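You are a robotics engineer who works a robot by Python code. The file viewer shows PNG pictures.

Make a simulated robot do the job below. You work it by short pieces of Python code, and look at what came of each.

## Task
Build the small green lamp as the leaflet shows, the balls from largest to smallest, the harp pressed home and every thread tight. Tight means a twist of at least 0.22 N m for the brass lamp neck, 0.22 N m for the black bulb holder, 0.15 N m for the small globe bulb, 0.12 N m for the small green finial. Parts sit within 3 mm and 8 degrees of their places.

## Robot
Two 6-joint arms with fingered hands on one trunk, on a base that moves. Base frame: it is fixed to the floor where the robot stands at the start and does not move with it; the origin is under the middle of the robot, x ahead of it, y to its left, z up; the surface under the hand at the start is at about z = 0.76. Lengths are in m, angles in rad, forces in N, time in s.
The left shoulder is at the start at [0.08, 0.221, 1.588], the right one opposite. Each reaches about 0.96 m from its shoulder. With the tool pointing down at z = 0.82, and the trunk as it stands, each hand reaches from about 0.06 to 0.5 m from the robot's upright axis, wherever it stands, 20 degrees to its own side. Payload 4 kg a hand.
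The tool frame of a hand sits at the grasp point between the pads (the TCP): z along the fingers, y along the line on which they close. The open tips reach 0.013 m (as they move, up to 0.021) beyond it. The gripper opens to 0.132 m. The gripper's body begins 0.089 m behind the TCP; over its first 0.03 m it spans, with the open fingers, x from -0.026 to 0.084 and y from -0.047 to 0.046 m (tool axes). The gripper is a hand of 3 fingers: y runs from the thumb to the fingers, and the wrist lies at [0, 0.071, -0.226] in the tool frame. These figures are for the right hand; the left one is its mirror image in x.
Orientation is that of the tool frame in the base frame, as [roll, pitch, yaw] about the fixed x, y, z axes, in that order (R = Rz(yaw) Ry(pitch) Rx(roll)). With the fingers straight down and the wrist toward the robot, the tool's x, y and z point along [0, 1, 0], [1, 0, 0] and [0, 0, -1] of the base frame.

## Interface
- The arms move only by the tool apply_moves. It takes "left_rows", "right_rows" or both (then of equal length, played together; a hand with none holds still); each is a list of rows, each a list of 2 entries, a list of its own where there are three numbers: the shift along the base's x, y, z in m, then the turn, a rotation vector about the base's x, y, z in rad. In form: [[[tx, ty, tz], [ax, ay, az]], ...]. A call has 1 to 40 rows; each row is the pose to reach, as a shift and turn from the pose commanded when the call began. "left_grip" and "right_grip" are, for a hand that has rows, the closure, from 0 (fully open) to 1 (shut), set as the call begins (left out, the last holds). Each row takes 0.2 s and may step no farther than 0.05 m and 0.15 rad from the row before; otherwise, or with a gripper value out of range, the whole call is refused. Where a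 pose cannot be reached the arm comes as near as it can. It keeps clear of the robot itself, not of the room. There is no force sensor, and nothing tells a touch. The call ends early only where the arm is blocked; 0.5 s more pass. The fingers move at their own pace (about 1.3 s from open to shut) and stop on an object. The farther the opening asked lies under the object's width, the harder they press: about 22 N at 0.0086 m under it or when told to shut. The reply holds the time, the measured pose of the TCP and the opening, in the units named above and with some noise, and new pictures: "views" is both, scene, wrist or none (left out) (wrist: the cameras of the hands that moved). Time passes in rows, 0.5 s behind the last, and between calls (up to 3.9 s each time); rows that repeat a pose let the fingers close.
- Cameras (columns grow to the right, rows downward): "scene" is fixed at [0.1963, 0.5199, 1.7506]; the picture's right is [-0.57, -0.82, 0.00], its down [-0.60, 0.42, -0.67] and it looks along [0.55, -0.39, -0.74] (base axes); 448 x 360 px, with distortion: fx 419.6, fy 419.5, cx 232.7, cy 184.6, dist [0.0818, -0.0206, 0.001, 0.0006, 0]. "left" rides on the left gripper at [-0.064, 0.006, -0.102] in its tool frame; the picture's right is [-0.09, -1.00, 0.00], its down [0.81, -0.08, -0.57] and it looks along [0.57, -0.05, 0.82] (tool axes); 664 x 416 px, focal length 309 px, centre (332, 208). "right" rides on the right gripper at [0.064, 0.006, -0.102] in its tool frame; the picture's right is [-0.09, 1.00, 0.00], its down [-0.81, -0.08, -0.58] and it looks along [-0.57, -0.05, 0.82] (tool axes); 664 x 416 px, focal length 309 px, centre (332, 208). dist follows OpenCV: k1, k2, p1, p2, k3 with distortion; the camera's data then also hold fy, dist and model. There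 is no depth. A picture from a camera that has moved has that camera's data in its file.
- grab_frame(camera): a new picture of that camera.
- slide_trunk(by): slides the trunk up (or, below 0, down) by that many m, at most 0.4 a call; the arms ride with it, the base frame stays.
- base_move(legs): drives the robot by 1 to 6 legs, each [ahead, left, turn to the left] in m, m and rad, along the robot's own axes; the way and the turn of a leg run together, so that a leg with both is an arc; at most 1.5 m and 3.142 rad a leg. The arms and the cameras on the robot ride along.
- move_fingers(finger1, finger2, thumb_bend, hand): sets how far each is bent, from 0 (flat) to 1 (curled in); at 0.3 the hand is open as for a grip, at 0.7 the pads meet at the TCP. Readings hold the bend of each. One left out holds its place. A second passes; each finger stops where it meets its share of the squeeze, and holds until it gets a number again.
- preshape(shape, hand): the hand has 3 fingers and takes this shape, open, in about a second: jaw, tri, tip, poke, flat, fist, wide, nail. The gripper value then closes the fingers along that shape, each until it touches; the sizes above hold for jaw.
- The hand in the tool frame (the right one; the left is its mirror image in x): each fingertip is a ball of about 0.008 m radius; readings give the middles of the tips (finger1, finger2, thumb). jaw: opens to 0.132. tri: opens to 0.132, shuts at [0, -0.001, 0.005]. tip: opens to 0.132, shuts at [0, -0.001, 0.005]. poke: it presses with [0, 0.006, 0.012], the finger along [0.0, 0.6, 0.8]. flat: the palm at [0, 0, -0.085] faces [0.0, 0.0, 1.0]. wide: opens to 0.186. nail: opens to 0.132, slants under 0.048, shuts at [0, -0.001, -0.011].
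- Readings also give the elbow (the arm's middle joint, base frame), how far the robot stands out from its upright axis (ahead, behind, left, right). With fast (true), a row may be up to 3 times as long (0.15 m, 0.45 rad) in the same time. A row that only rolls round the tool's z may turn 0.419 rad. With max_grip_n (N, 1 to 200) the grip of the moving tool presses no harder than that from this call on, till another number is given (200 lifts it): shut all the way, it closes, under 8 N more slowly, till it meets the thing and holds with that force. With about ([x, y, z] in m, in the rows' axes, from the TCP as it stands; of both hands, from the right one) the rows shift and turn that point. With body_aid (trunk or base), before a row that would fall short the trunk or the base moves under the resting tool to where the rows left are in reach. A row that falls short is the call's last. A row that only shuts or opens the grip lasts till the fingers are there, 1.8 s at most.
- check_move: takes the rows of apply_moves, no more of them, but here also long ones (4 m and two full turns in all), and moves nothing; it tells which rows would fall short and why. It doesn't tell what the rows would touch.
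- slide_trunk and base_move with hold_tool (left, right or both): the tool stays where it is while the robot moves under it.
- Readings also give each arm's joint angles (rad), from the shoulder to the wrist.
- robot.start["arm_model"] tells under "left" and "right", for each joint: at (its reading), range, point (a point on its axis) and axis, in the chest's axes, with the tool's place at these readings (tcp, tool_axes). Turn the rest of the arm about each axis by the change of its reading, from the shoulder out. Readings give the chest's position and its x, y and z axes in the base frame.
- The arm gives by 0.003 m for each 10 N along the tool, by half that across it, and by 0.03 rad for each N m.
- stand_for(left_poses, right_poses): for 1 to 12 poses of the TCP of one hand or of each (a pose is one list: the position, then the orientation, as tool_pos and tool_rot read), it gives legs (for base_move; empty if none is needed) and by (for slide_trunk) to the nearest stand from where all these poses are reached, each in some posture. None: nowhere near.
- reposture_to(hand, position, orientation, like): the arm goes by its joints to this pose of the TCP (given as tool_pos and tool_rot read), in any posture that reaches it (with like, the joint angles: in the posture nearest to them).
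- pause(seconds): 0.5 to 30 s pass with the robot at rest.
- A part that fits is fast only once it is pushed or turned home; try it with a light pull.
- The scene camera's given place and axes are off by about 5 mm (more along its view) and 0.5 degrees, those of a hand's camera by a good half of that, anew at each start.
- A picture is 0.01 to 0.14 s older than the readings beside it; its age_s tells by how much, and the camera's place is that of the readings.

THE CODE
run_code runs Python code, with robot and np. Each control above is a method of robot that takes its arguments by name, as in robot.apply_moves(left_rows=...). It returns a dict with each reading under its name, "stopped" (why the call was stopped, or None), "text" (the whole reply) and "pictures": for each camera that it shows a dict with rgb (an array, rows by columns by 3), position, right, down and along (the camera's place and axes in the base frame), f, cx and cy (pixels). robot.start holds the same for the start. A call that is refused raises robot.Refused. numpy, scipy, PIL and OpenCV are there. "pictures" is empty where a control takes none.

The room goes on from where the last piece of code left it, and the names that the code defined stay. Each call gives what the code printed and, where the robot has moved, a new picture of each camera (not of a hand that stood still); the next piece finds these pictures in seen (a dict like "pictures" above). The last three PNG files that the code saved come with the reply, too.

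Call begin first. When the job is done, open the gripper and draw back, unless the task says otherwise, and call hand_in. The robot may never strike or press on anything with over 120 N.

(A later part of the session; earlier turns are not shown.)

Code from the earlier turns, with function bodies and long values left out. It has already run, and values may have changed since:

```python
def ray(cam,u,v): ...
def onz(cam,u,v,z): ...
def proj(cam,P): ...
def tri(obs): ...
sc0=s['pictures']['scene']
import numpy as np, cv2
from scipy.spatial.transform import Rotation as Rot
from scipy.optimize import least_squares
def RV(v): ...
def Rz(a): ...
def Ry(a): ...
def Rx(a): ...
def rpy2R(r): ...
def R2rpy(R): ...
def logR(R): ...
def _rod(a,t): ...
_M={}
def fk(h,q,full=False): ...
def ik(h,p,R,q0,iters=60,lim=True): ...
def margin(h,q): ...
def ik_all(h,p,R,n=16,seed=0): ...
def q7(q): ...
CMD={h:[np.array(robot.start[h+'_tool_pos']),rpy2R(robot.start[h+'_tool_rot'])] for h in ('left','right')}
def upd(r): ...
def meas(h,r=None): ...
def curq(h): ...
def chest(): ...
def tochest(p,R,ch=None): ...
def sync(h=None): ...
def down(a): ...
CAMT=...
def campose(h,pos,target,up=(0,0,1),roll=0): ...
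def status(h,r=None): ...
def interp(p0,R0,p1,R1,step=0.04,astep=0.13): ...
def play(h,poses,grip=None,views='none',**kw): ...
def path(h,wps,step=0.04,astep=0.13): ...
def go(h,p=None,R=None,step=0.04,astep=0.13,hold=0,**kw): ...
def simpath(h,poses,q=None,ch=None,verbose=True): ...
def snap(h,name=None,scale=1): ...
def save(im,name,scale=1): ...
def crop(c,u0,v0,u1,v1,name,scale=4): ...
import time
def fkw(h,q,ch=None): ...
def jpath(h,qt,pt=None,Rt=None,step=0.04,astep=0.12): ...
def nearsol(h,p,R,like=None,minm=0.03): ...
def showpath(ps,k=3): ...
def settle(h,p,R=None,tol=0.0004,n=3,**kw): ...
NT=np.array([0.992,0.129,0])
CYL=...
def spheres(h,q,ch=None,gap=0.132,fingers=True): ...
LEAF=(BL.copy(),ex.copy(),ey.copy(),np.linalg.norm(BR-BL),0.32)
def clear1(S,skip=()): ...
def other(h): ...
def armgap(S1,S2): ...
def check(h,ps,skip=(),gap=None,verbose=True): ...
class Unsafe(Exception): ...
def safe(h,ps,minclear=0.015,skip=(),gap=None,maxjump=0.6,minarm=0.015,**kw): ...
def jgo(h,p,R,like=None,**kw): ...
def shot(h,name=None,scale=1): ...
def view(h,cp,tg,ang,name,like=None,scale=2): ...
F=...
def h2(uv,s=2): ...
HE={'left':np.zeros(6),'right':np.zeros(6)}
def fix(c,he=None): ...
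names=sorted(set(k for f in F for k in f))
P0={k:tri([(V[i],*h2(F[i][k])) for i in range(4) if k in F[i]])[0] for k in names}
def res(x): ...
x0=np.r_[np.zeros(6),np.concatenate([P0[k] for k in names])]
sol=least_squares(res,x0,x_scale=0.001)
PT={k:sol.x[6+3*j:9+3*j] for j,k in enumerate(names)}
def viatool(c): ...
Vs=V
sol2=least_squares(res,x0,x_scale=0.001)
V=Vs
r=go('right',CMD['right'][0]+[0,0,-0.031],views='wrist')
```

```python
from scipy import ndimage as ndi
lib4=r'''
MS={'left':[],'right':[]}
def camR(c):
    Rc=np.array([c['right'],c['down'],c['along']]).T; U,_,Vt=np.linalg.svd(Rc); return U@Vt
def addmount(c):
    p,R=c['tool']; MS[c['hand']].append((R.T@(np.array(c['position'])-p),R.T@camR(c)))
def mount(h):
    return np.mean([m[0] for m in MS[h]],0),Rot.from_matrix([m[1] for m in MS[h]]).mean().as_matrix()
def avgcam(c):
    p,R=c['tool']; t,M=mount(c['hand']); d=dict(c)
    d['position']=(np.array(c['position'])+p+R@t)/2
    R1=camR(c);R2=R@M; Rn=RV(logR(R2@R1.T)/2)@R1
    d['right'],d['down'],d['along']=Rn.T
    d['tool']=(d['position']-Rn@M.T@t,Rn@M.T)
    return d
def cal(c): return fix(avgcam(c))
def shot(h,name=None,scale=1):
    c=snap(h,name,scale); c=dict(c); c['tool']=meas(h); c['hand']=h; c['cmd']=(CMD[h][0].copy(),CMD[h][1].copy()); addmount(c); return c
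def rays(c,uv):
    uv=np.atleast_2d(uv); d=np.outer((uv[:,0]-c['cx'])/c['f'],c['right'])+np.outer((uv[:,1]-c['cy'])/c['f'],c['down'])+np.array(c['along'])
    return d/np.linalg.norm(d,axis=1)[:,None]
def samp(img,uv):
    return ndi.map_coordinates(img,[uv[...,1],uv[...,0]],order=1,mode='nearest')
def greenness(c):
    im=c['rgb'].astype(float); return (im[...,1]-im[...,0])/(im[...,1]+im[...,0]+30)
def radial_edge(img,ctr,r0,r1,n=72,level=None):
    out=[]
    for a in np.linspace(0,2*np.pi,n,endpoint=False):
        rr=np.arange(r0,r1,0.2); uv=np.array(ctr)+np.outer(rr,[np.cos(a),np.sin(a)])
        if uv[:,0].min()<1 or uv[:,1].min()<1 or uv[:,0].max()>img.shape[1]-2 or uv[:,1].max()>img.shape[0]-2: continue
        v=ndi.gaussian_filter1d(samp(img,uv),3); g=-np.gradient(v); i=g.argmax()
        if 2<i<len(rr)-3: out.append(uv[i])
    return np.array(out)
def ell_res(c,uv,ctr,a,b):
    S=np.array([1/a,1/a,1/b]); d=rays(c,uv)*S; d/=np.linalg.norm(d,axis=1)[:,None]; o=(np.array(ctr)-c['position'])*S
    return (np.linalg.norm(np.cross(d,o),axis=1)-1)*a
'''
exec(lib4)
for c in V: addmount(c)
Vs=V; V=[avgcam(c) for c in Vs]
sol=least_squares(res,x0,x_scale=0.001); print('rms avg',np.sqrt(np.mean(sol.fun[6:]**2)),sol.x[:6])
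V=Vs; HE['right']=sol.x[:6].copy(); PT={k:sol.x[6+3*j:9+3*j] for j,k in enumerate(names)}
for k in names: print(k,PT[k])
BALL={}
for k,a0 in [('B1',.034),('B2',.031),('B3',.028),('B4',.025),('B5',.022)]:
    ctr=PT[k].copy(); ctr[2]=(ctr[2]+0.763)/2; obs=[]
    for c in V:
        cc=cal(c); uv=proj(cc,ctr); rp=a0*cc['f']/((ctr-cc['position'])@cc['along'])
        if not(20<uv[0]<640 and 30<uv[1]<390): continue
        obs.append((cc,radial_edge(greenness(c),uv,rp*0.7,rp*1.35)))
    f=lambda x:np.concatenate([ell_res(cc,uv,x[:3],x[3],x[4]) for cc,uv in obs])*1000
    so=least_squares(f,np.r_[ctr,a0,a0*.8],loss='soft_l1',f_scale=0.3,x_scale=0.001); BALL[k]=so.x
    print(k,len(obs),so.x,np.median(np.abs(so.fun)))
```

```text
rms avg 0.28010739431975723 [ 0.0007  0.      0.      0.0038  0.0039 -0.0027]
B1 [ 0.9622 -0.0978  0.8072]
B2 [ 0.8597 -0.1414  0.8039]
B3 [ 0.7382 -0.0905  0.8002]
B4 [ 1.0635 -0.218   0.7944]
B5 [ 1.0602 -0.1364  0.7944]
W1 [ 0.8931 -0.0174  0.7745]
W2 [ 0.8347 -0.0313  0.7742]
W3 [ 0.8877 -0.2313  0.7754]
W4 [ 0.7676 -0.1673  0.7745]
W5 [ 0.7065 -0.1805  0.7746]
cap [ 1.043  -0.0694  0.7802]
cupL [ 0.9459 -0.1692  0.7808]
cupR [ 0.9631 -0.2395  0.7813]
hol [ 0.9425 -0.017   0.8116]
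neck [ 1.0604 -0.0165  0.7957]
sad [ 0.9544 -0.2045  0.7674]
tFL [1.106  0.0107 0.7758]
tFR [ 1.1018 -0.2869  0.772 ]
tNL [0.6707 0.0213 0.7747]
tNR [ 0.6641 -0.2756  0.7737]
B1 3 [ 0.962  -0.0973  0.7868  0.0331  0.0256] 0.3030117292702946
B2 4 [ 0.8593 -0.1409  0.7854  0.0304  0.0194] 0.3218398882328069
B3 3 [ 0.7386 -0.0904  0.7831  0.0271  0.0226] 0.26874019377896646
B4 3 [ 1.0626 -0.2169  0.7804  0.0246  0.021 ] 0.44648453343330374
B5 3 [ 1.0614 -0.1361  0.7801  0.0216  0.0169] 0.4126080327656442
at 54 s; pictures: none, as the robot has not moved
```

```python
ims=[]
for shp in ['tip','tri','nail','jaw']:
    r=upd(robot.preshape(shape=shp,hand='right')); print(shp,r['right_fingertips'],r['right_finger_gap'],r['right_bend'])
    for g in [0.5,0.75,1.0]:
        r=play('right',[tuple(CMD['right'])],grip=g); print('  ',g,r['right_fingertips'],r['right_finger_gap'],r['right_bend'],r['t'])
        if g==0.75: ims.append(snap('right')['rgb'])
    play('right',[tuple(CMD['right'])],grip=0.0)
save(np.vstack([np.hstack(ims[:2]),np.hstack(ims[2:])]),'shapes')
```

```text
tip [[0.0122, 0.0753, 0.0046], [-0.0121, 0.0745, 0.005], [0.0005, -0.0762, 0.0042]] 0.1319 [0.29, 0.29, 0.26]
   0.5 [[0.012, 0.0404, 0.0045], [-0.0125, 0.0411, 0.005], [-0.0008, -0.0417, 0.0043]] 0.0658 [0.5, 0.5, 0.5] 57.1
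   0.75 [[0.0116, 0.0242, 0.0051], [-0.0124, 0.0241, 0.0055], [-0.0006, -0.0247, 0.0047]] 0.0323 [0.6, 0.6, 0.6] 58.7
   1.0 [[0.0116, 0.0018, 0.0057], [-0.0127, 0.0022, 0.0038], [-0.0002, -0.0034, 0.0017]] 0.0 [0.72, 0.72, 0.72] 60.6
tri [[0.0129, 0.074, 0.0048], [-0.0122, 0.0741, 0.0046], [0.0, -0.0747, 0.0038]] 0.1313 [0.3, 0.3, 0.31]
   0.5 [[0.0117, 0.0414, 0.0054], [-0.0121, 0.0396, 0.0051], [0.0003, -0.0404, 0.0036]] 0.0648 [0.5, 0.5, 0.51] 64.4
   0.75 [[0.0118, 0.0239, 0.006], [-0.0119, 0.0244, 0.0056], [-0.0001, -0.0241, 0.004]] 0.0305 [0.6, 0.6, 0.61] 65.7
   1.0 [[0.0128, 0.0024, 0.0042], [-0.0115, 0.0021, 0.004], [0.0006, -0.0034, 0.0023]] 0.0 [0.73, 0.73, 0.73] 67.5
nail [[0.0124, 0.0734, 0.0056], [-0.0122, 0.0741, 0.006], [0.0002, -0.0754, 0.0032]] 0.1318 [0.3, 0.3, 0.3]
   0.5 [[0.0116, 0.0397, 0.0013], [-0.0121, 0.04, 0.0009], [-0.0002, -0.0423, 0.0005]] 0.0661 [0.51, 0.51, 0.48] 71.3
   0.75 [[0.0125, 0.0239, -0.0111], [-0.0125, 0.0236, -0.0109], [-0.0007, -0.0239, -0.0135]] 0.0326 [0.65, 0.65, 0.48] 72.5
   1.0 [[0.0116, 0.0026, -0.0128], [-0.0117, 0.003, -0.0134], [-0.0004, -0.0018, -0.016]] 0.0 [0.77, 0.77, 0.63] 74.6
jaw [[0.0119, 0.0733, 0.0052], [-0.0121, 0.0749, 0.0048], [0.0, -0.0748, 0.0043]] 0.1318 [0.3, 0.3, 0.28]
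   0.5 [[0.012, 0.0407, 0.0053], [-0.0121, 0.0411, 0.0046], [0.001, -0.0421, 0.004]] 0.0657 [0.5, 0.5, 0.5] 78.4
   0.75 [[0.0122, 0.0239, 0.0052], [-0.0121, 0.0237, 0.0051], [0.0, -0.0251, 0.0047]] 0.0334 [0.61, 0.6, 0.6] 79.9
   1.0 [[0.0119, 0.0017, 0.0042], [-0.0121, 0.0022, 0.0038], [-0.0003, -0.0035, 0.0018]] 0.0 [0.73, 0.73, 0.73] 82.0
at 83 s; pictures: scene, right, shapes.png
```

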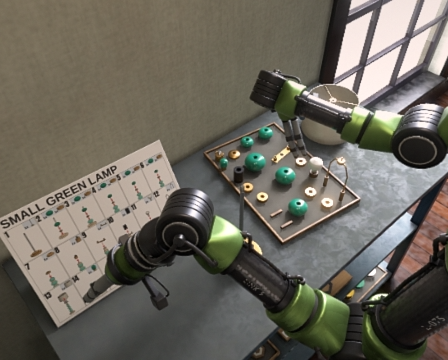

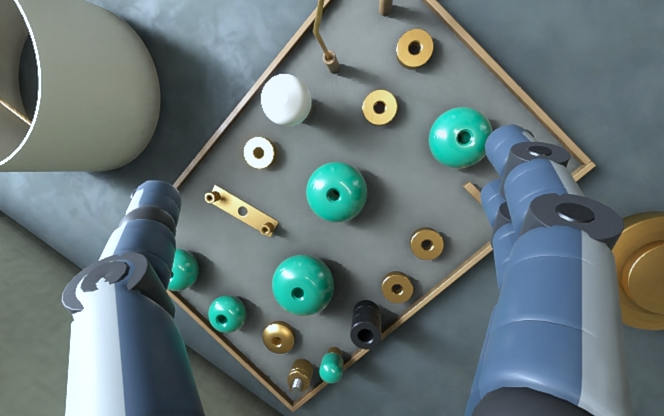

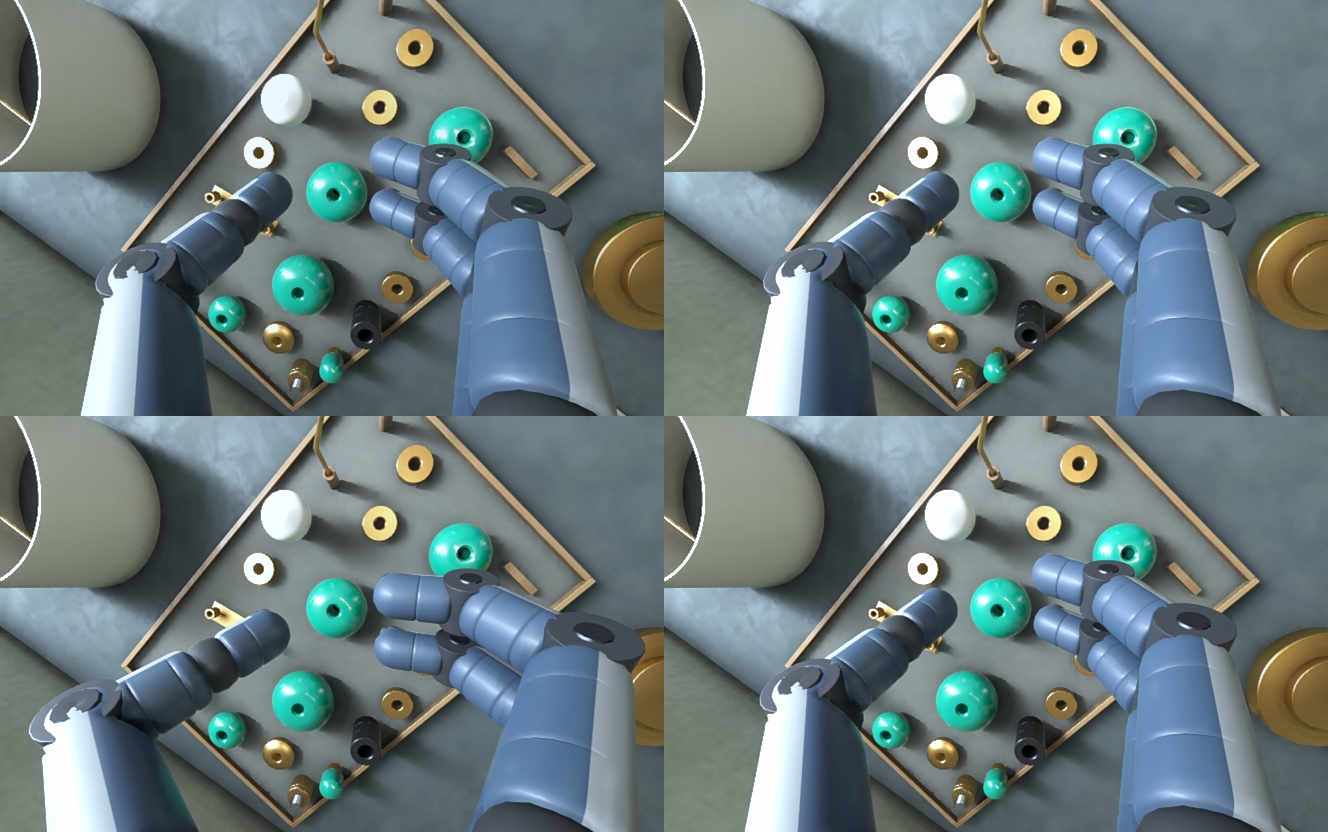

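```python
lib5=r'''
def tp(h,az,t): return Rz(az)@Ry(-t)@down(np.pi/2 if h=='right' else -np.pi/2)
def chz(z): 
    c,C=chest(); return (np.array([c[0],c[1],z]),C)
def ika(h,p,R):
    m=_M[h]; out=[]
    w0=m['R0'].T@(m['pt'][4]-m['tcp']); w=p+R@w0
    d=w-m['pt'][0]; a=np.arctan2(d[1],d[0]); q1=a if h=='left' else -a
    for q5 in (-2.2,-0.7,0.7,2.2):
        for q6 in (-1.2,1.2):
            q0=np.array([q1,0.4,1.3,q5,q6,0.]); 
            _,R1,P,A=fk(h,q0,True); 
            best=None
            for q7_ in (-2.4,-0.8,0.8,2.4):
                q0[5]=q7_; e=np.linalg.norm(logR(R@fk(h,q0)[1].T))
                if best is None or e<best[0]: best=(e,q0.copy())
            q,e=ik(h,p,R,best[1],iters=30,lim=False)
            if e<1e-3:
                q=(q+np.pi)%(2*np.pi)-np.pi
                if q[2]<0: continue
                q2=q.copy(); q2[3]+=np.pi; q2[4]*=-1; q2[5]+=np.pi; q2=(q2+np.pi)%(2*np.pi)-np.pi
                q2,e2=ik(h,p,R,q2,iters=5,lim=False)
                return [x for x in (q,q2) if margin(h,x)>0]
        if q5>0: break
    return []
def ik_all(h,p,R,n=0,seed=0): return ika(h,p,R)
'''
exec(lib5)
t0=time.time()
for cz in [1.587,1.47,1.35]:
    print('chest',cz)
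    for az in np.arange(-180,180,20):
        row=[]
        for z in [0.795,1.10]:
            sol=ika('right',*tochest((0.696,0.143,z),tp('right',np.radians(az),np.radians(30)),chz(cz)))
            row.append([(np.round(q[3:],1).tolist(),float(round(margin('right',q),2))) for q in sol])
        if row[0] and row[1]: print(az,row)
print(time.time()-t0)
```

```text
chest 1.587
chest 1.47
20 [[([-0.9, -1.3, -0.4], 0.46), ([2.3, 1.3, 2.7], 0.26)], [([-1.0, -2.0, -1.2], 0.01), ([2.2, 2.0, 2.0], 0.01)]]
40 [[([-0.9, -1.2, -0.8], 0.81), ([2.2, 1.2, 2.4], 0.61)], [([-0.8, -1.8, -1.4], 0.24), ([2.3, 1.8, 1.7], 0.24)]]
60 [[([-0.8, -0.9, -1.1], 0.96), ([2.3, 0.9, 2.0], 0.57)], [([-0.6, -1.6, -1.7], 0.45), ([2.5, 1.6, 1.4], 0.33)]]
80 [[([-0.6, -0.6, -1.6], 1.0), ([2.5, 0.6, 1.5], 0.31)], [([-0.3, -1.4, -2.1], 0.6), ([2.8, 1.4, 1.1], 0.04)]]
100 [[([0.0, -0.4, -2.5], 0.54)], [([0.0, -1.3, -2.4], 0.57)]]
120 [[([0.7, -0.5, 2.9], 0.05), ([-2.5, 0.5, -0.2], 0.41)], [([0.3, -1.4, -2.8], 0.21), ([-2.8, 1.4, 0.4], 0.06)]]
140 [[([1.1, -0.7, 2.2], 0.22), ([-2.0, 0.7, -0.9], 0.21)], [([-2.5, 1.4, 0.0], 0.31)]]
chest 1.35
40 [[([-0.8, -1.4, -1.1], 0.59), ([2.3, 1.4, 2.1], 0.54)], [([-0.9, -2.0, -1.7], 0.05), ([2.2, 2.0, 1.5], 0.05)]]
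60 [[([-0.7, -1.1, -1.4], 0.86), ([2.5, 1.1, 1.7], 0.4)], [([-0.6, -1.8, -1.9], 0.2), ([2.5, 1.8, 1.2], 0.2)]]
80 [[([-0.4, -0.9, -1.9], 1.08), ([2.7, 0.9, 1.3], 0.12)], [([-0.3, -1.7, -2.2], 0.31), ([2.8, 1.7, 1.0], 0.04)]]
100 [[([0.0, -0.8, -2.4], 0.56)], [([0.0, -1.6, -2.4], 0.37)]]
120 [[([0.4, -0.9, -3.0], 0.01), ([-2.7, 0.9, 0.1], 0.15)], [([0.3, -1.6, -2.7], 0.31), ([-2.8, 1.6, 0.4], 0.05)]]
140 [[([0.7, -1.0, 2.8], 0.16), ([-2.4, 1.0, -0.3], 0.42)], [([0.6, -1.7, -3.0], 0.03), ([-2.6, 1.7, 0.2], 0.31)]]
160 [[([0.8, -1.2, 2.5], 0.53), ([-2.3, 1.2, -0.7], 0.56)], [([-2.4, 1.8, -0.1], 0.24)]]
5.922665357589722
at 83 s; pictures: none, as the robot has not moved
```

```python
FLOOR=0.763
PARTS={}
for k in ['W1','W2','W3','W4','W5']: PARTS[k]=[PT[k][0],PT[k][1],0.017,0.7748]
for k in BALL: PARTS[k]=[BALL[k][0],BALL[k][1],BALL[k][3],PT[k][2]+.001]
PARTS['cap']=[*PT['cap'][:2],0.02,0.781]; PARTS['hol']=[*PT['hol'][:2],0.015,0.812]; PARTS['neck']=[*PT['neck'][:2],0.014,0.80]
PARTS['cupL']=[*PT['cupL'][:2],0.012,0.782];PARTS['cupR']=[*PT['cupR'][:2],0.012,0.782]
cs=[cal(c) for c in V]
print('finial top',tri([(cs[1],*h2((425,305))),(cs[2],*h2((315,465))),(cs[3],*h2((659,748)))]))
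print('bulb ctr',tri([(cs[0],*h2((884,293))),(cs[2],*h2((916,340))),(cs[3],*h2((568,198)))]))
print('harp sock A',tri([(cs[0],*h2((863,413))),(cs[2],*h2((989,417))),(cs[3],*h2((654,112)))]))
print('harp sock B',tri([(cs[0],*h2((849,567))),(cs[2],*h2((1108,509)))]))
print('harp top',tri([(cs[0],*h2((950,510))),(sc0,*h2((1024,474),3))]))
print('shade hub',onz(sc0,*h2((1000,299),3),0.88), [onz(cs[0],*h2(u),0.76) for u in [(1086,70),(1250,237)]],[onz(cs[3],*h2(u),0.76) for u in [(316,190),(210,342),(210,20)]])
```

```text
finial top (array([ 1.0125, -0.0047,  0.7964]), [[-0.8, -1.1], [0.8, -0.3], [0.4, -0.6]])
bulb ctr (array([ 0.8233, -0.2313,  0.8172]), [[0.5, 0.4], [0.3, 0.6], [-0.4, 0.9]])
harp sock A (array([ 0.7694, -0.2292,  0.8047]), [[0.6, 0.0], [0.1, 0.1], [0.3, 0.6]])
harp sock B (array([ 0.698 , -0.2275,  0.8069]), [[0.3, -0.1], [-0.0, 0.3]])
harp top (array([ 0.7317, -0.2322,  0.9123]), [[2.2, 1.8], [-0.6, 0.1]])
shade hub [ 0.9742 -0.4454  0.88  ] [array([ 0.9727, -0.3433,  0.76  ]), array([ 0.885 , -0.4302,  0.76  ])] [array([ 0.9222, -0.3638,  0.76  ]), array([ 1.0415, -0.3648,  0.76  ]), array([ 0.8916, -0.4647,  0.76  ])]
at 83 s; pictures: none, as the robot has not moved
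```

```python
PARTS['fin']=[1.0125,-0.0047,0.012,0.805]; PARTS['bulb']=[0.8233,-0.2313,0.024,0.842]
PARTS['harpA']=[0.7694,-0.2292,0.012,0.89];PARTS['harpB']=[0.698,-0.2275,0.012,0.89];PARTS['harpC']=[0.7337,-0.228,0.03,0.915,0.87]
def toolcam(h):
    t,M=mount(h); d=dict(position=t,right=M[:,0],down=M[:,1],along=M[:,2],f=V[0]['f'],cx=332.,cy=208.,hand=h); return fix(d)
tc=toolcam('right')
def onx(c,u,v,x):
    o,d=ray(c,u,v); return o+d*(x-o[0])/d[0]
print('gap33 finger', onx(tc,530,207,0.024),onx(tc,445,153,0.022),'tip',onx(tc,389,157,0.012),'thumb',onx(tc,135,268,0.012),onx(tc,232,225,0),onx(tc,273,192,0))
print('gap132 finger', onx(tc,585,213,0.024),onx(tc,553,152,0.022),'thumb',onx(tc,100,277,0.012),onx(tc,145,222,0))
print(proj(tc,[[0.012,0.024,0.005],[-0.012,0.024,0.005],[0,-0.025,0.0045],[0,0,0]]))
print(onx(tc,553,400,0.012),onx(tc,150,410,0.0))
```

```text
gap33 finger [ 0.024   0.0442 -0.0481] [ 0.022   0.0366 -0.0162] tip [0.012  0.0234 0.0044] thumb [ 0.012  -0.0472 -0.0458] [ 0.     -0.0343 -0.0146] [ 0.     -0.0229  0.0057]
gap132 finger [ 0.024   0.0531 -0.0513] [ 0.022   0.0649 -0.021 ] thumb [ 0.012  -0.0548 -0.0482] [ 0.     -0.069  -0.0089]
[[390.3451 156.2049]
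 [389.243  208.6945]
 [267.303  193.951 ]
 [329.1965 195.304 ]]
[ 0.012   0.0347 -0.0794] [ 0.     -0.0348 -0.0734]
at 83 s; pictures: none, as the robot has not moved
```

```python
lib6=r'''
def handspheres(h,p,R,gap,gap2=None):
    sx=1 if h=='right' else -1; S=[]
    def chain(g):
        t=(g-0.033)/0.099
        tip=np.array([g/2+0.008,0.005]); j2=np.array([0.037+0.028*t,-0.016-0.005*t]); j1=np.array([0.044+0.009*t,-0.048-0.003*t]); b=np.array([0.035,-0.085])
        return [(tip,0.008,'tip'),((tip+j2)/2,0.0085,'dist'),(j2,0.0105,'j2'),((j2+j1)/2,0.010,'mid'),(j1,0.013,'j1'),((j1+b)/2,0.012,'prox')]
    for x,sg,nm,g in [(0.012*sx,1,'f1',gap),(-0.012*sx,1,'f2',gap if gap2 is None else gap2),(0,-1,'th',gap)]:
        for yz,r,k in chain(g): S.append((p+R@np.array([x,sg*yz[0],yz[1]]),r,nm+k))
    for x in (-0.014,0.014):
        for y in (-0.03,-0.01,0.01,0.03):
            S.append((p+R@np.array([x,y,-0.098]),0.016,'palm'))
    for v,r in [((0,0.03,-0.178),0.048),((0,0.0,-0.135),0.04),((sx*0.04,0.006,-0.112),0.012)]: S.append((p+R@np.array(v),r,'hand'))
    S.append((p+R@np.array([sx*0.068,0.006,-0.107]),0.021,'cam'))
    return S
GAP2={'left':None,'right':None}
def spheres(h,q,ch=None,gap=0.132,fingers=True):
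    c,C=ch or chest(); p,R,P,A=fk(h,q,True); P=P@C.T+c; p=C@p+c; R=C@R
    S=[]
    for t in np.linspace(0.3,1,5): S.append((P[1]+(P[2]-P[1])*t,0.075,'upper'))
    for t in np.linspace(0.15,1,7): S.append((P[2]+(P[4]-P[2])*t,0.07-0.015*t,'fore'))
    return S+handspheres(h,p,R,gap,GAP2[h])
TRAY=[PT[k][:2] for k in ('tNL','tFL','tFR','tNR')]
CYL.pop('harp',None); CYL['shade']=[0.974,-0.44,0.097,0.885]
def clear1(S,skip=()):
    P=np.array([s[0] for s in S]); r=np.array([s[1] for s in S]); D={}
    tipm=np.array([s[2].endswith('tip') or s[2].endswith('dist') for s in S])
    dn=0.51-P@NT; dz=P[:,2]-0.763
    d=np.where((dn>0)|(dz>0),np.hypot(np.maximum(dn,0),np.maximum(dz,0)),dz)
    if 'floor' in skip: d=np.where(tipm,9,d)
    D['table']=d; D['wall']=1.17-P@NT
    b,e1,e2,L1,L2=LEAF; v=P-b; cp=b+np.outer(np.clip(v@e1,0,L1),e1)+np.outer(np.clip(v@e2,0,L2),e2); D['leaf']=np.linalg.norm(P-cp,axis=1)
    if 'rim' not in skip:
        for i in range(4):
            a=TRAY[i];b=TRAY[(i+1)%4];u=(b-a)/np.linalg.norm(b-a); nn=np.array([u[1],-u[0]]); a2=a+nn*0.003
            t=np.clip((P[:,:2]-a2)@u,0,np.linalg.norm(b-a)); dr=np.linalg.norm(P[:,:2]-a2-np.outer(t,u),axis=1)-0.003
            D['rim%d'%i]=np.hypot(np.maximum(dr,0),np.maximum(P[:,2]-0.775,0))
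    for k,cy in list(CYL.items())+list(PARTS.items()):
        if k in skip or cy[2]==0: continue
        x,y,rr,zt=cy[:4]; zb=cy[4] if len(cy)>4 else 0
        dr=np.hypot(P[:,0]-x,P[:,1]-y)-rr; dz=np.maximum(P[:,2]-zt,zb-P[:,2])
        D[k]=np.where((dr>0)|(dz>0),np.hypot(np.maximum(dr,0),np.maximum(dz,0)),np.maximum(dr,dz))
    best=(9,None,None)
    for k,d in D.items():
        d=d-r; i=d.argmin()
        if d[i]<best[0]: best=(float(d[i]),S[i][2],k)
    return best
PSI=np.arctan(0.012/0.049)
G2=np.array([0.006,0,0.005])
def pinchpose(c,az,t):
    R=tp('right',az,t)@Rz(PSI); return np.array(c)-R@G2,R
def ballpose(c,az,t):
    R=tp('right',az,t); return np.array(c)-R@np.array([0,0,0.005]),R
'''
exec(lib6)
def scanpick(k,fn,z,gap,t=30,cz=None,azs=range(-90,181,15),gap2=None):
    ch=chest() if cz is None else chz(cz); out=[]
    GAP2['right']=gap2
    for az in azs:
        p,R=fn([PARTS[k][0],PARTS[k][1],z],np.radians(az),np.radians(t))
        sol=ika('right',*tochest(p,R,ch))
        cl=clear1(handspheres('right',p,R,gap,gap2),skip=(k,'floor'))
        if sol:
            q=max(sol,key=lambda q:margin('right',q)); out.append('%d:m%.2f c%.0f(%s-%s)'%(az,margin('right',q),cl[0]*1000,cl[1],cl[2]))
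    GAP2['right']=None
    print(k,' | '.join(out))
for k in ['W1','W2','W3','W4','W5']: scanpick(k,pinchpose,0.772,0.046,gap2=0.07)
for k in BALL: scanpick(k,ballpose,BALL[k][2],BALL[k][3]*2+0.015)
```

```text
W1 
W2 15:m0.47 c3(f2tip-rim0) | 30:m0.69 c3(f2tip-rim0) | 45:m0.79 c3(f2tip-rim0) | 60:m0.81 c3(f2tip-rim0) | 75:m0.78 c7(f2tip-rim0) | 90:m0.50 c6(thtip-W1) | 105:m0.34 c1(thdist-W1)
W3 0:m0.54 c-11(cam-harpA) | 15:m0.71 c-19(cam-harpA) | 30:m0.79 c-11(f1prox-bulb) | 45:m0.80 c-18(f1prox-bulb) | 60:m0.74 c-23(f1j1-bulb) | 75:m0.27 c-19(f1j1-bulb)
W4 -45:m0.28 c5(thj2-W5) | -30:m0.32 c9(palm-harpC) | -15:m0.43 c-5(palm-harpC) | 0:m0.59 c-13(palm-harpC) | 15:m0.78 c-19(hand-harpC) | 30:m0.99 c-35(hand-harpC) | 45:m1.19 c-52(hand-harpC) | 60:m1.16 c-59(hand-harpC) | 75:m0.61 c-51(hand-harpC) | 90:m0.10 c-34(hand-harpC) | 105:m0.34 c-32(hand-harpA) | 120:m0.47 c-25(palm-harpA) | 135:m0.61 c-18(cam-bulb) | 150:m0.35 c-17(cam-bulb)
W5 -90:m0.18 c-5(thtip-rim3) | -75:m0.11 c-4(thtip-rim3) | -60:m0.10 c-3(thdist-rim3) | -45:m0.14 c-2(thdist-rim3) | -30:m0.23 c2(thtip-harpB) | -15:m0.36 c-4(thdist-harpB) | 0:m0.54 c-14(thj2-harpB) | 15:m0.74 c-20(thmid-harpB) | 30:m0.97 c-18(palm-harpB) | 45:m1.02 c-21(palm-harpB) | 60:m1.03 c-26(hand-harpB) | 75:m0.58 c-32(hand-harpB) | 90:m0.12 c-39(hand-harpC) | 105:m0.33 c-53(hand-harpC) | 120:m0.44 c-59(hand-harpC) | 135:m0.54 c-50(hand-harpC) | 150:m0.75 c-36(hand-harpC) | 165:m0.64 c-23(cam-bulb) | 180:m0.55 c-20(palm-harpC)
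B1 
B2 -15:m0.30 c13(thj2-bulb) | 0:m0.70 c6(thj1-bulb) | 15:m0.87 c6(thj1-bulb) | 30:m0.96 c4(cam-harpC) | 45:m0.99 c-21(cam-harpA) | 60:m0.91 c-14(cam-bulb) | 75:m0.17 c-15(cam-bulb) | 90:m0.48 c-5(cam-bulb) | 105:m0.28 c-0(f1prox-bulb)
B3 -45:m0.25 c23(f1j2-table) | -30:m0.25 c23(f1j2-table) | -15:m0.35 c23(f1j2-table) | 0:m0.52 c21(thtip-W4) | 15:m0.73 c16(thtip-W4) | 30:m0.97 c17(thtip-W4) | 45:m1.13 c15(f1dist-rim3) | 60:m1.13 c12(f1dist-rim3) | 75:m0.56 c-5(cam-harpB) | 90:m0.20 c-13(hand-harpC) | 105:m0.46 c-19(hand-harpC) | 120:m0.59 c-15(hand-harpC) | 135:m0.74 c1(hand-harpC) | 150:m0.50 c20(cam-B2)
B4 
B5
at 83 s; pictures: none, as the robot has not moved
```

```python
rodtop=np.array([0.696,0.143,1.06])
for cz in [1.47,1.35]:
  for az in [-10,-30,-50,-70,-90]:
    a=np.radians(az); cp=rodtop-0.21*np.array([np.cos(a),np.sin(a),0])+[0,0,0.02]
    o=[]
    for roll in [0,np.pi/2,np.pi,-np.pi/2]:
        p,R=campose('left',cp,rodtop,roll=roll)
        for q in ika('left',*tochest(p,R,chz(cz))):
            if margin('left',q)>0.1: o.append((round(roll,1),np.round(q,1).tolist(),round(clear1(spheres('left',q,chz(cz)))[0],3)))
    print(cz,az,o)
print(curq('left'))
```

```text
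1.47 -10 [(0, [0.4, -0.4, 1.6, 1.9, -1.5, -0.8], 0.095), (0, [0.4, -0.4, 1.6, -1.2, 1.5, 2.4], 0.095), (1.6, [0.5, -0.3, 2.2, 0.8, -1.6, -1.3], 0.073), (1.6, [0.5, -0.3, 2.2, -2.4, 1.6, 1.9], 0.073), (3.1, [-0.3, -0.5, 2.4, -0.8, -1.2, -1.3], 0.095), (3.1, [-0.3, -0.5, 2.4, 2.3, 1.2, 1.9], 0.095), (-1.6, [-0.6, -0.5, 1.9, -2.4, -1.1, -1.1], 0.074), (-1.6, [-0.6, -0.5, 1.9, 0.7, 1.1, 2.1], 0.074)]
1.47 -30 [(1.6, [0.5, -0.0, 1.9, 0.8, -1.9, -1.5], 0.073), (1.6, [0.5, -0.0, 1.9, -2.3, 1.9, 1.6], 0.073), (3.1, [0.1, -0.4, 2.4, -0.0, -0.8, -2.1], 0.095)]
1.47 -50 [(3.1, [0.4, -0.2, 2.2, 0.6, -1.1, -2.8], 0.095), (3.1, [0.4, -0.2, 2.2, -2.5, 1.1, 0.4], 0.095), (-1.6, [0.5, -0.4, 1.8, 2.3, -1.2, 0.9], 0.074), (-1.6, [0.5, -0.4, 1.8, -0.8, 1.2, -2.3], 0.074)]
1.47 -70 [(3.1, [0.5, 0.0, 2.0, -2.2, 1.3, 0.1], 0.095), (-1.6, [0.6, -0.1, 1.6, 2.2, -1.5, 1.2], 0.074), (-1.6, [0.6, -0.1, 1.6, -0.9, 1.5, -1.9], 0.074)]
1.47 -90 [(3.1, [0.4, 0.3, 1.7, -2.1, 1.5, -0.1], 0.095), (-1.6, [0.5, 0.2, 1.2, 2.2, -1.8, 1.3], 0.074), (-1.6, [0.5, 0.2, 1.2, -1.0, 1.8, -1.8], 0.074)]
1.35 -10 [(0, [0.4, -0.4, 2.0, 1.9, -1.4, -0.4], 0.095), (0, [0.4, -0.4, 2.0, -1.2, 1.4, 2.7], 0.095), (1.6, [0.5, -0.2, 2.4, 0.8, -1.9, -1.0], 0.073), (1.6, [0.5, -0.2, 2.4, -2.3, 1.9, 2.2], 0.073), (-1.6, [-0.6, -0.5, 2.2, -2.3, -0.9, -1.4], 0.074), (-1.6, [-0.6, -0.5, 2.2, 0.9, 0.9, 1.8], 0.074)]
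1.35 -30 [(0, [0.5, -0.2, 1.8, 1.9, -1.9, -0.2], 0.095)]
1.35 -50 [(3.1, [0.4, -0.0, 2.5, 0.5, -1.4, -2.5], 0.095), (3.1, [0.4, -0.0, 2.5, -2.6, 1.4, 0.6], 0.095), (-1.6, [0.5, -0.4, 2.2, 2.2, -1.0, 1.2], 0.074), (-1.6, [0.4, -0.4, 2.2, -0.9, 1.0, -2.0], 0.074)]
1.35 -70 [(3.1, [0.5, 0.2, 2.2, 0.9, -1.6, -2.8], 0.095), (3.1, [0.5, 0.2, 2.2, -2.3, 1.6, 0.4], 0.095), (-1.6, [0.6, -0.1, 1.9, 2.2, -1.3, 1.5], 0.074), (-1.6, [0.6, -0.1, 1.9, -1.0, 1.3, -1.6], 0.074)]
1.35 -90 [(3.1, [0.4, 0.4, 1.9, -2.1, 1.7, 0.2], 0.095), (-1.6, [0.5, 0.2, 1.6, 2.2, -1.6, 1.6], 0.074), (-1.6, [0.5, 0.2, 1.6, -0.9, 1.6, -1.5], 0.074)]
[ 0.499  0.086  2.164 -0.372 -1.482 -2.154]
at 83 s; pictures: none, as the robot has not moved
```

```python
CYL['rod']=[0.696,0.143,0.012,1.075]
def obspose(az,dist=0.21,z=1.06,dz=0.02,ctr=None):
    ctr=np.array([CYL['rod'][0],CYL['rod'][1],z]) if ctr is None else np.array(ctr); a=np.radians(az)
    return campose('left',ctr-dist*np.array([np.cos(a),np.sin(a),0])+[0,0,dz],ctr,roll=np.pi)
p,R=obspose(-40); jgo('left',p,R); status('left')
RL=[shot('left','rodL',2)]
R=tp('right',np.radians(65),np.radians(30)); p=np.array([0.696,0.143,1.06])-0.07*np.array([np.cos(1.13),np.sin(1.13),0])+[0,0,0.01]
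ps=path('right',[((0.78,-0.10,1.07),None),(p,R)]); safe('right',ps); status('right')
RR=[shot('right','rodR',2)]
```

```text
chk left n=10 ikerr 0.0000 margin 0.23 jump 0.07 clear 0.083 ('f2tip', 'rod', 7) arms 0.199 ('f2tip', 'other-fore', 9) qend [ 0.31 -0.35  2.33  0.36 -0.94 -2.5 ]
left t 85.5 pos [0.6261 0.2027 1.0622] err [-0.7  1.1 -0.4] rerr [-0.002  0.004  0.003] gap 0.1317 q [0.314, -0.353, 0.0, 2.337, 0.37, -0.939, -2.508] stop None
chk right n=11 ikerr 0.0000 margin 0.10 jump 0.14 clear 0.064 ('f2tip', 'rod', 8) arms 0.015 ('f2tip', 'other-f2tip', 10) qend [-0.69  0.14  2.03 -0.51 -1.48 -1.84]
Traceback (most recent call last):
  File "code30", line 9, in <module>
    ps=path('right',[((0.78,-0.10,1.07),None),(p,R)]); safe('right',ps); status('right')
                                                       ~~~~^^^^^^^^^^^^
Unsafe: not played
at 86 s; pictures: scene, left, rodL.png
```

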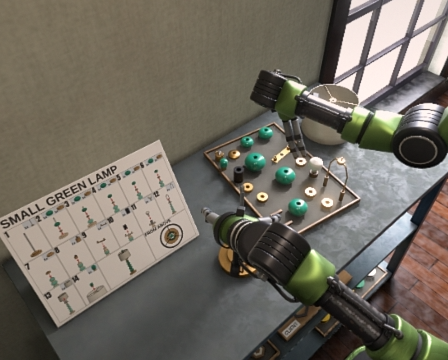

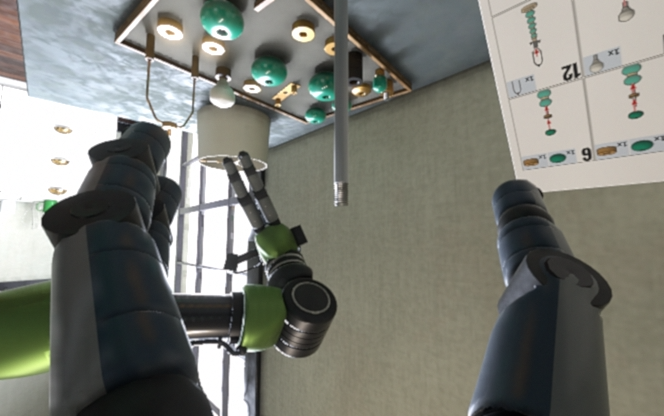

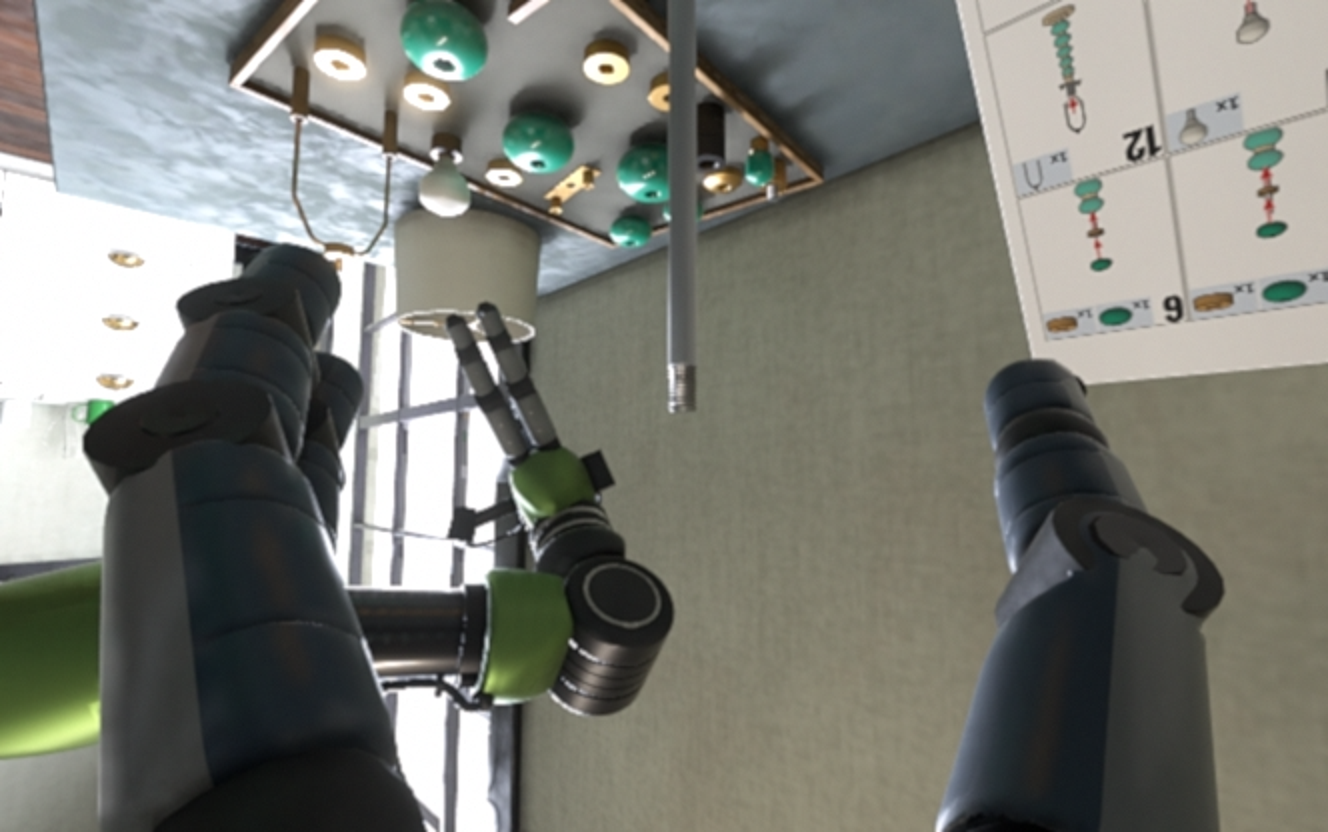

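```python
def grip(h,g,n=1,**kw):
    r=play(h,[tuple(CMD[h])]*n,grip=g,**kw); return r
def g4(gap): return float(np.clip(1-gap/0.132,0,1))
grip('right',g4(0.05))
ps=path('right',[((0.78,-0.10,1.07),None),(p,R)]); safe('right',ps); status('right')
RR=[shot('right','rodR',2)]; c=shot('left'); RL.append(c); save(c['rgb'][::-1,::-1],'rodL',2)
```

```text
chk right n=11 ikerr 0.0000 margin 0.10 jump 0.14 clear 0.046 ('f2tip', 'rod', 10) arms 0.050 ('f2j2', 'other-f2tip', 10) qend [-0.69  0.14  2.04 -0.51 -1.48 -1.84]
right t 91.2 pos [0.6668 0.0809 1.0716] err [0.7 1.2 1.6] rerr [-0.     0.005  0.001] gap 0.0508 q [-0.693, 0.141, 0.0, 2.044, -0.513, -1.496, -1.843] stop None
at 91 s; pictures: scene, right, rodR.png, rodL.png
```

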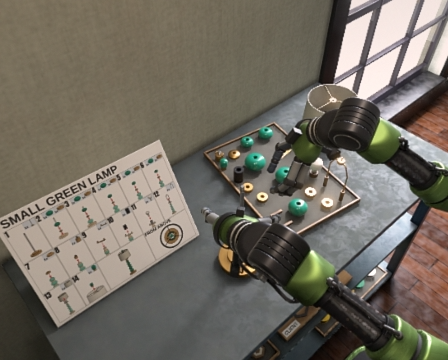

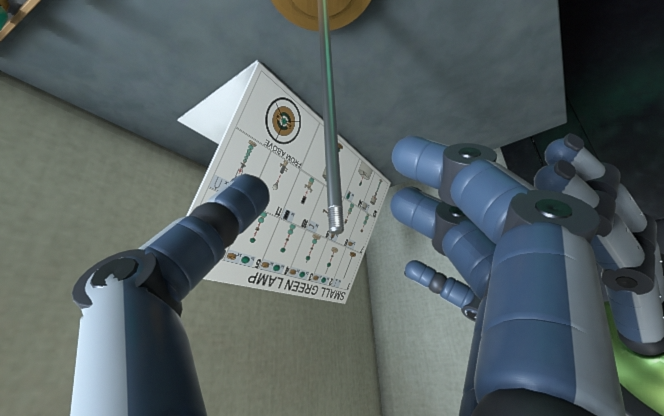

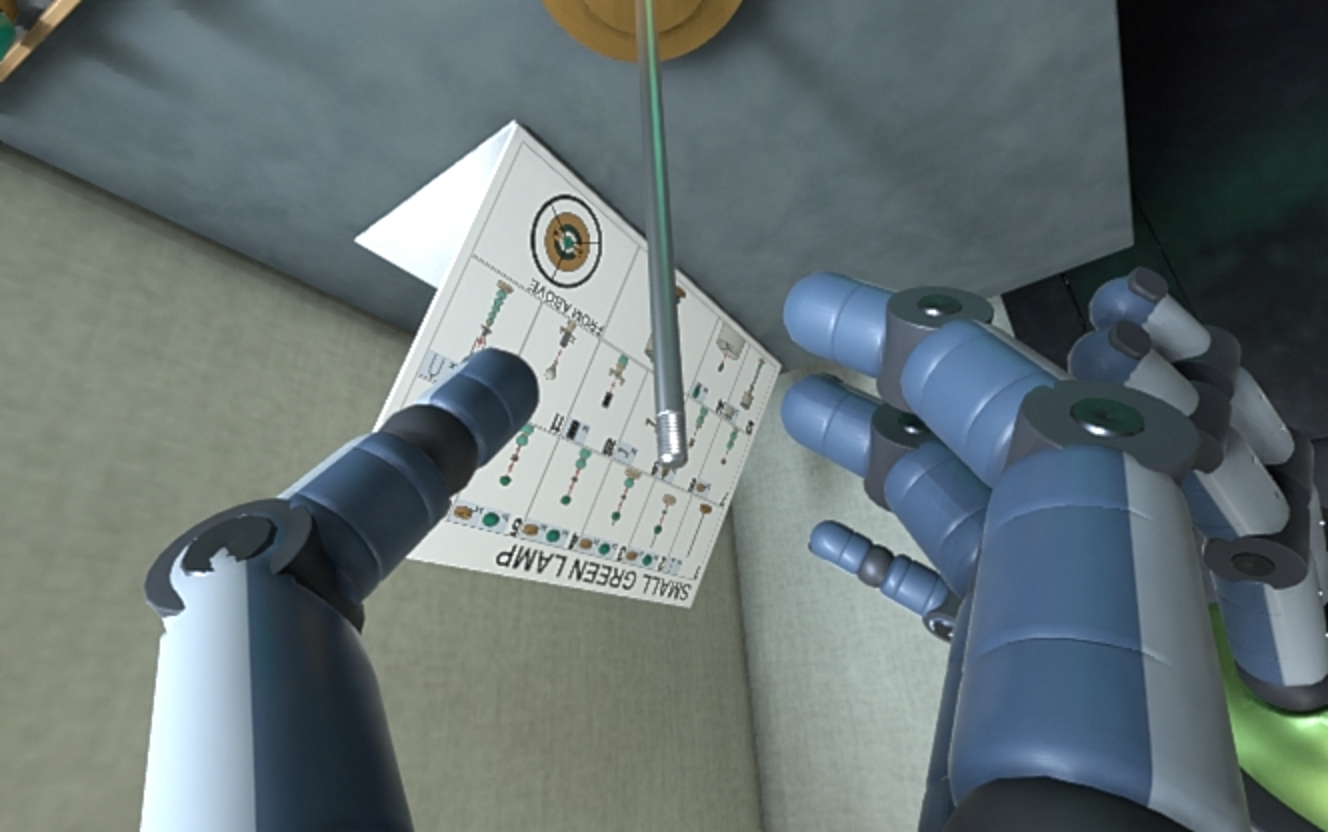

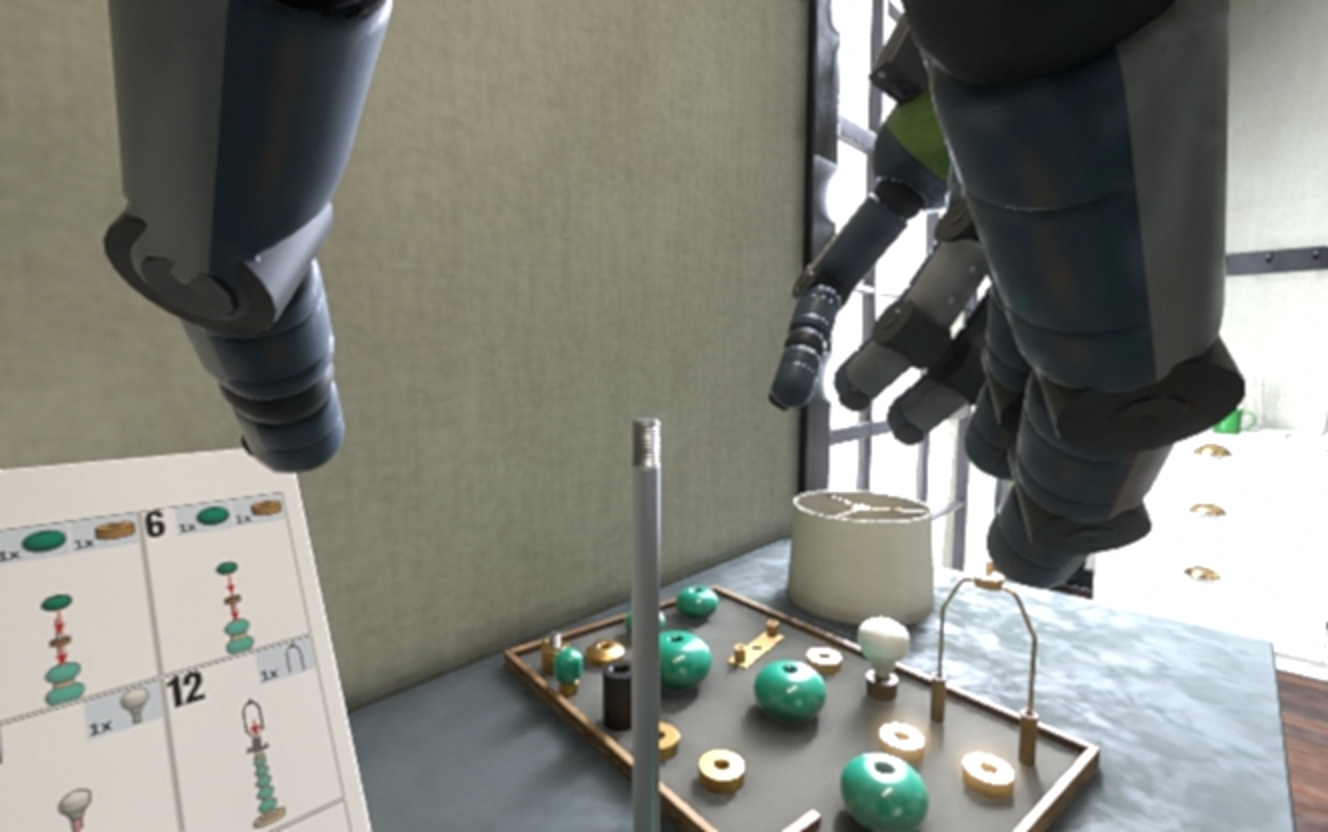

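```python
def nearrod(az,d,z,t=30):
    a=np.radians(az); return np.array([0.696,0.143,z])-d*np.array([np.cos(a),np.sin(a),0]),tp('right',a,np.radians(t))
safe('right',path('right',[nearrod(105,0.05,1.06)])); RR.append(shot('right'))
safe('right',path('right',[nearrod(40,0.06,1.03,35)]),minarm=0.01); RR.append(shot('right'))
safe('right',path('right',[nearrod(70,0.04,1.07,30)]),minarm=0.01); RR.append(shot('right')); c=shot('left'); RL.append(c); save(c['rgb'][::-1,::-1],'rodL',2)
save(np.hstack([x['rgb'][:,200:470] for x in RR]),'rodR',1.4)
```

```text
chk right n=6 ikerr 0.0000 margin 0.38 jump 0.14 clear 0.030 ('f2tip', 'rod', 5) arms 0.054 ('f2j2', 'other-f2tip', 0) qend [-0.44  0.28  1.8   0.18 -1.26 -2.62]
chk right n=9 ikerr 0.0000 margin 0.36 jump 0.16 clear 0.028 ('f2tip', 'rod', 1) arms 0.006 ('f1j1', 'other-f2tip', 8) qend [-0.89  0.15  1.87 -0.85 -1.64 -1.26]
Traceback (most recent call last):
  File "code32", line 5, in <module>
    safe('right',path('right',[nearrod(40,0.06,1.03,35)]),minarm=0.01); RR.append(shot('right'))
    ~~~~^^^^^^^^^^^^^^^^^^^^^^^^^^^^^^^^^^^^^^^^^^^^^^^^^^^^^^^^^^^^^^
Unsafe: not played
at 93 s; pictures: scene, right
```

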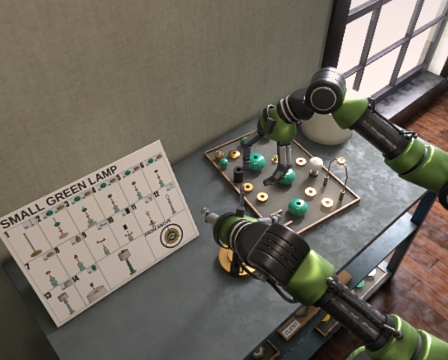

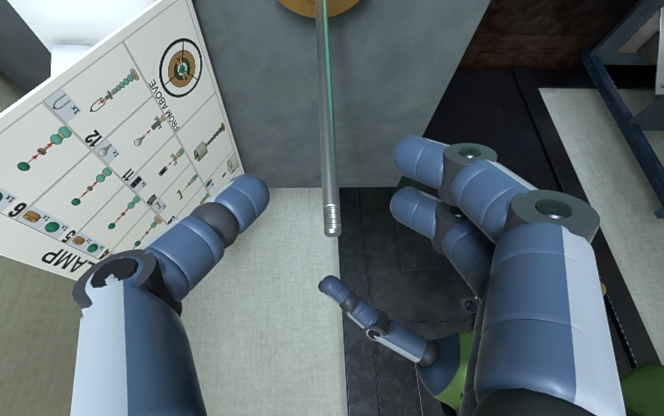

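```python
p,R=obspose(-45,0.23); safe('left',path('left',[(p,R)]))
safe('right',path('right',[nearrod(45,0.06,1.045,35)]),minarm=0.01); RR.append(shot('right'))
safe('right',path('right',[nearrod(70,0.04,1.07,30)]),minarm=0.01); RR.append(shot('right')); c=shot('left'); RL.append(c); save(c['rgb'][::-1,::-1],'rodL',2)
save(np.hstack([x['rgb'][:,200:470] for x in RR]),'rodR',1.4)
```

```text
chk left n=1 ikerr 0.0000 margin 0.27 jump 0.21 clear 0.106 ('thtip', 'rod', 0) arms 0.105 ('f2tip', 'other-f2tip', 0) qend [ 0.45 -0.3   2.29  0.58 -1.03 -2.72]
chk right n=9 ikerr 0.0000 margin 0.41 jump 0.15 clear 0.028 ('f2tip', 'rod', 1) arms 0.043 ('f1j1', 'other-f2tip', 8) qend [-0.85  0.13  1.93 -0.8  -1.6  -1.37]
chk right n=4 ikerr 0.0000 margin 0.47 jump 0.14 clear 0.023 ('f2tip', 'rod', 3) arms 0.053 ('f1j2', 'other-f2tip', 0) qend [-0.67  0.21  1.95 -0.45 -1.42 -1.91]
at 99 s; pictures: scene, right, left, rodL.png, rodR.png
```

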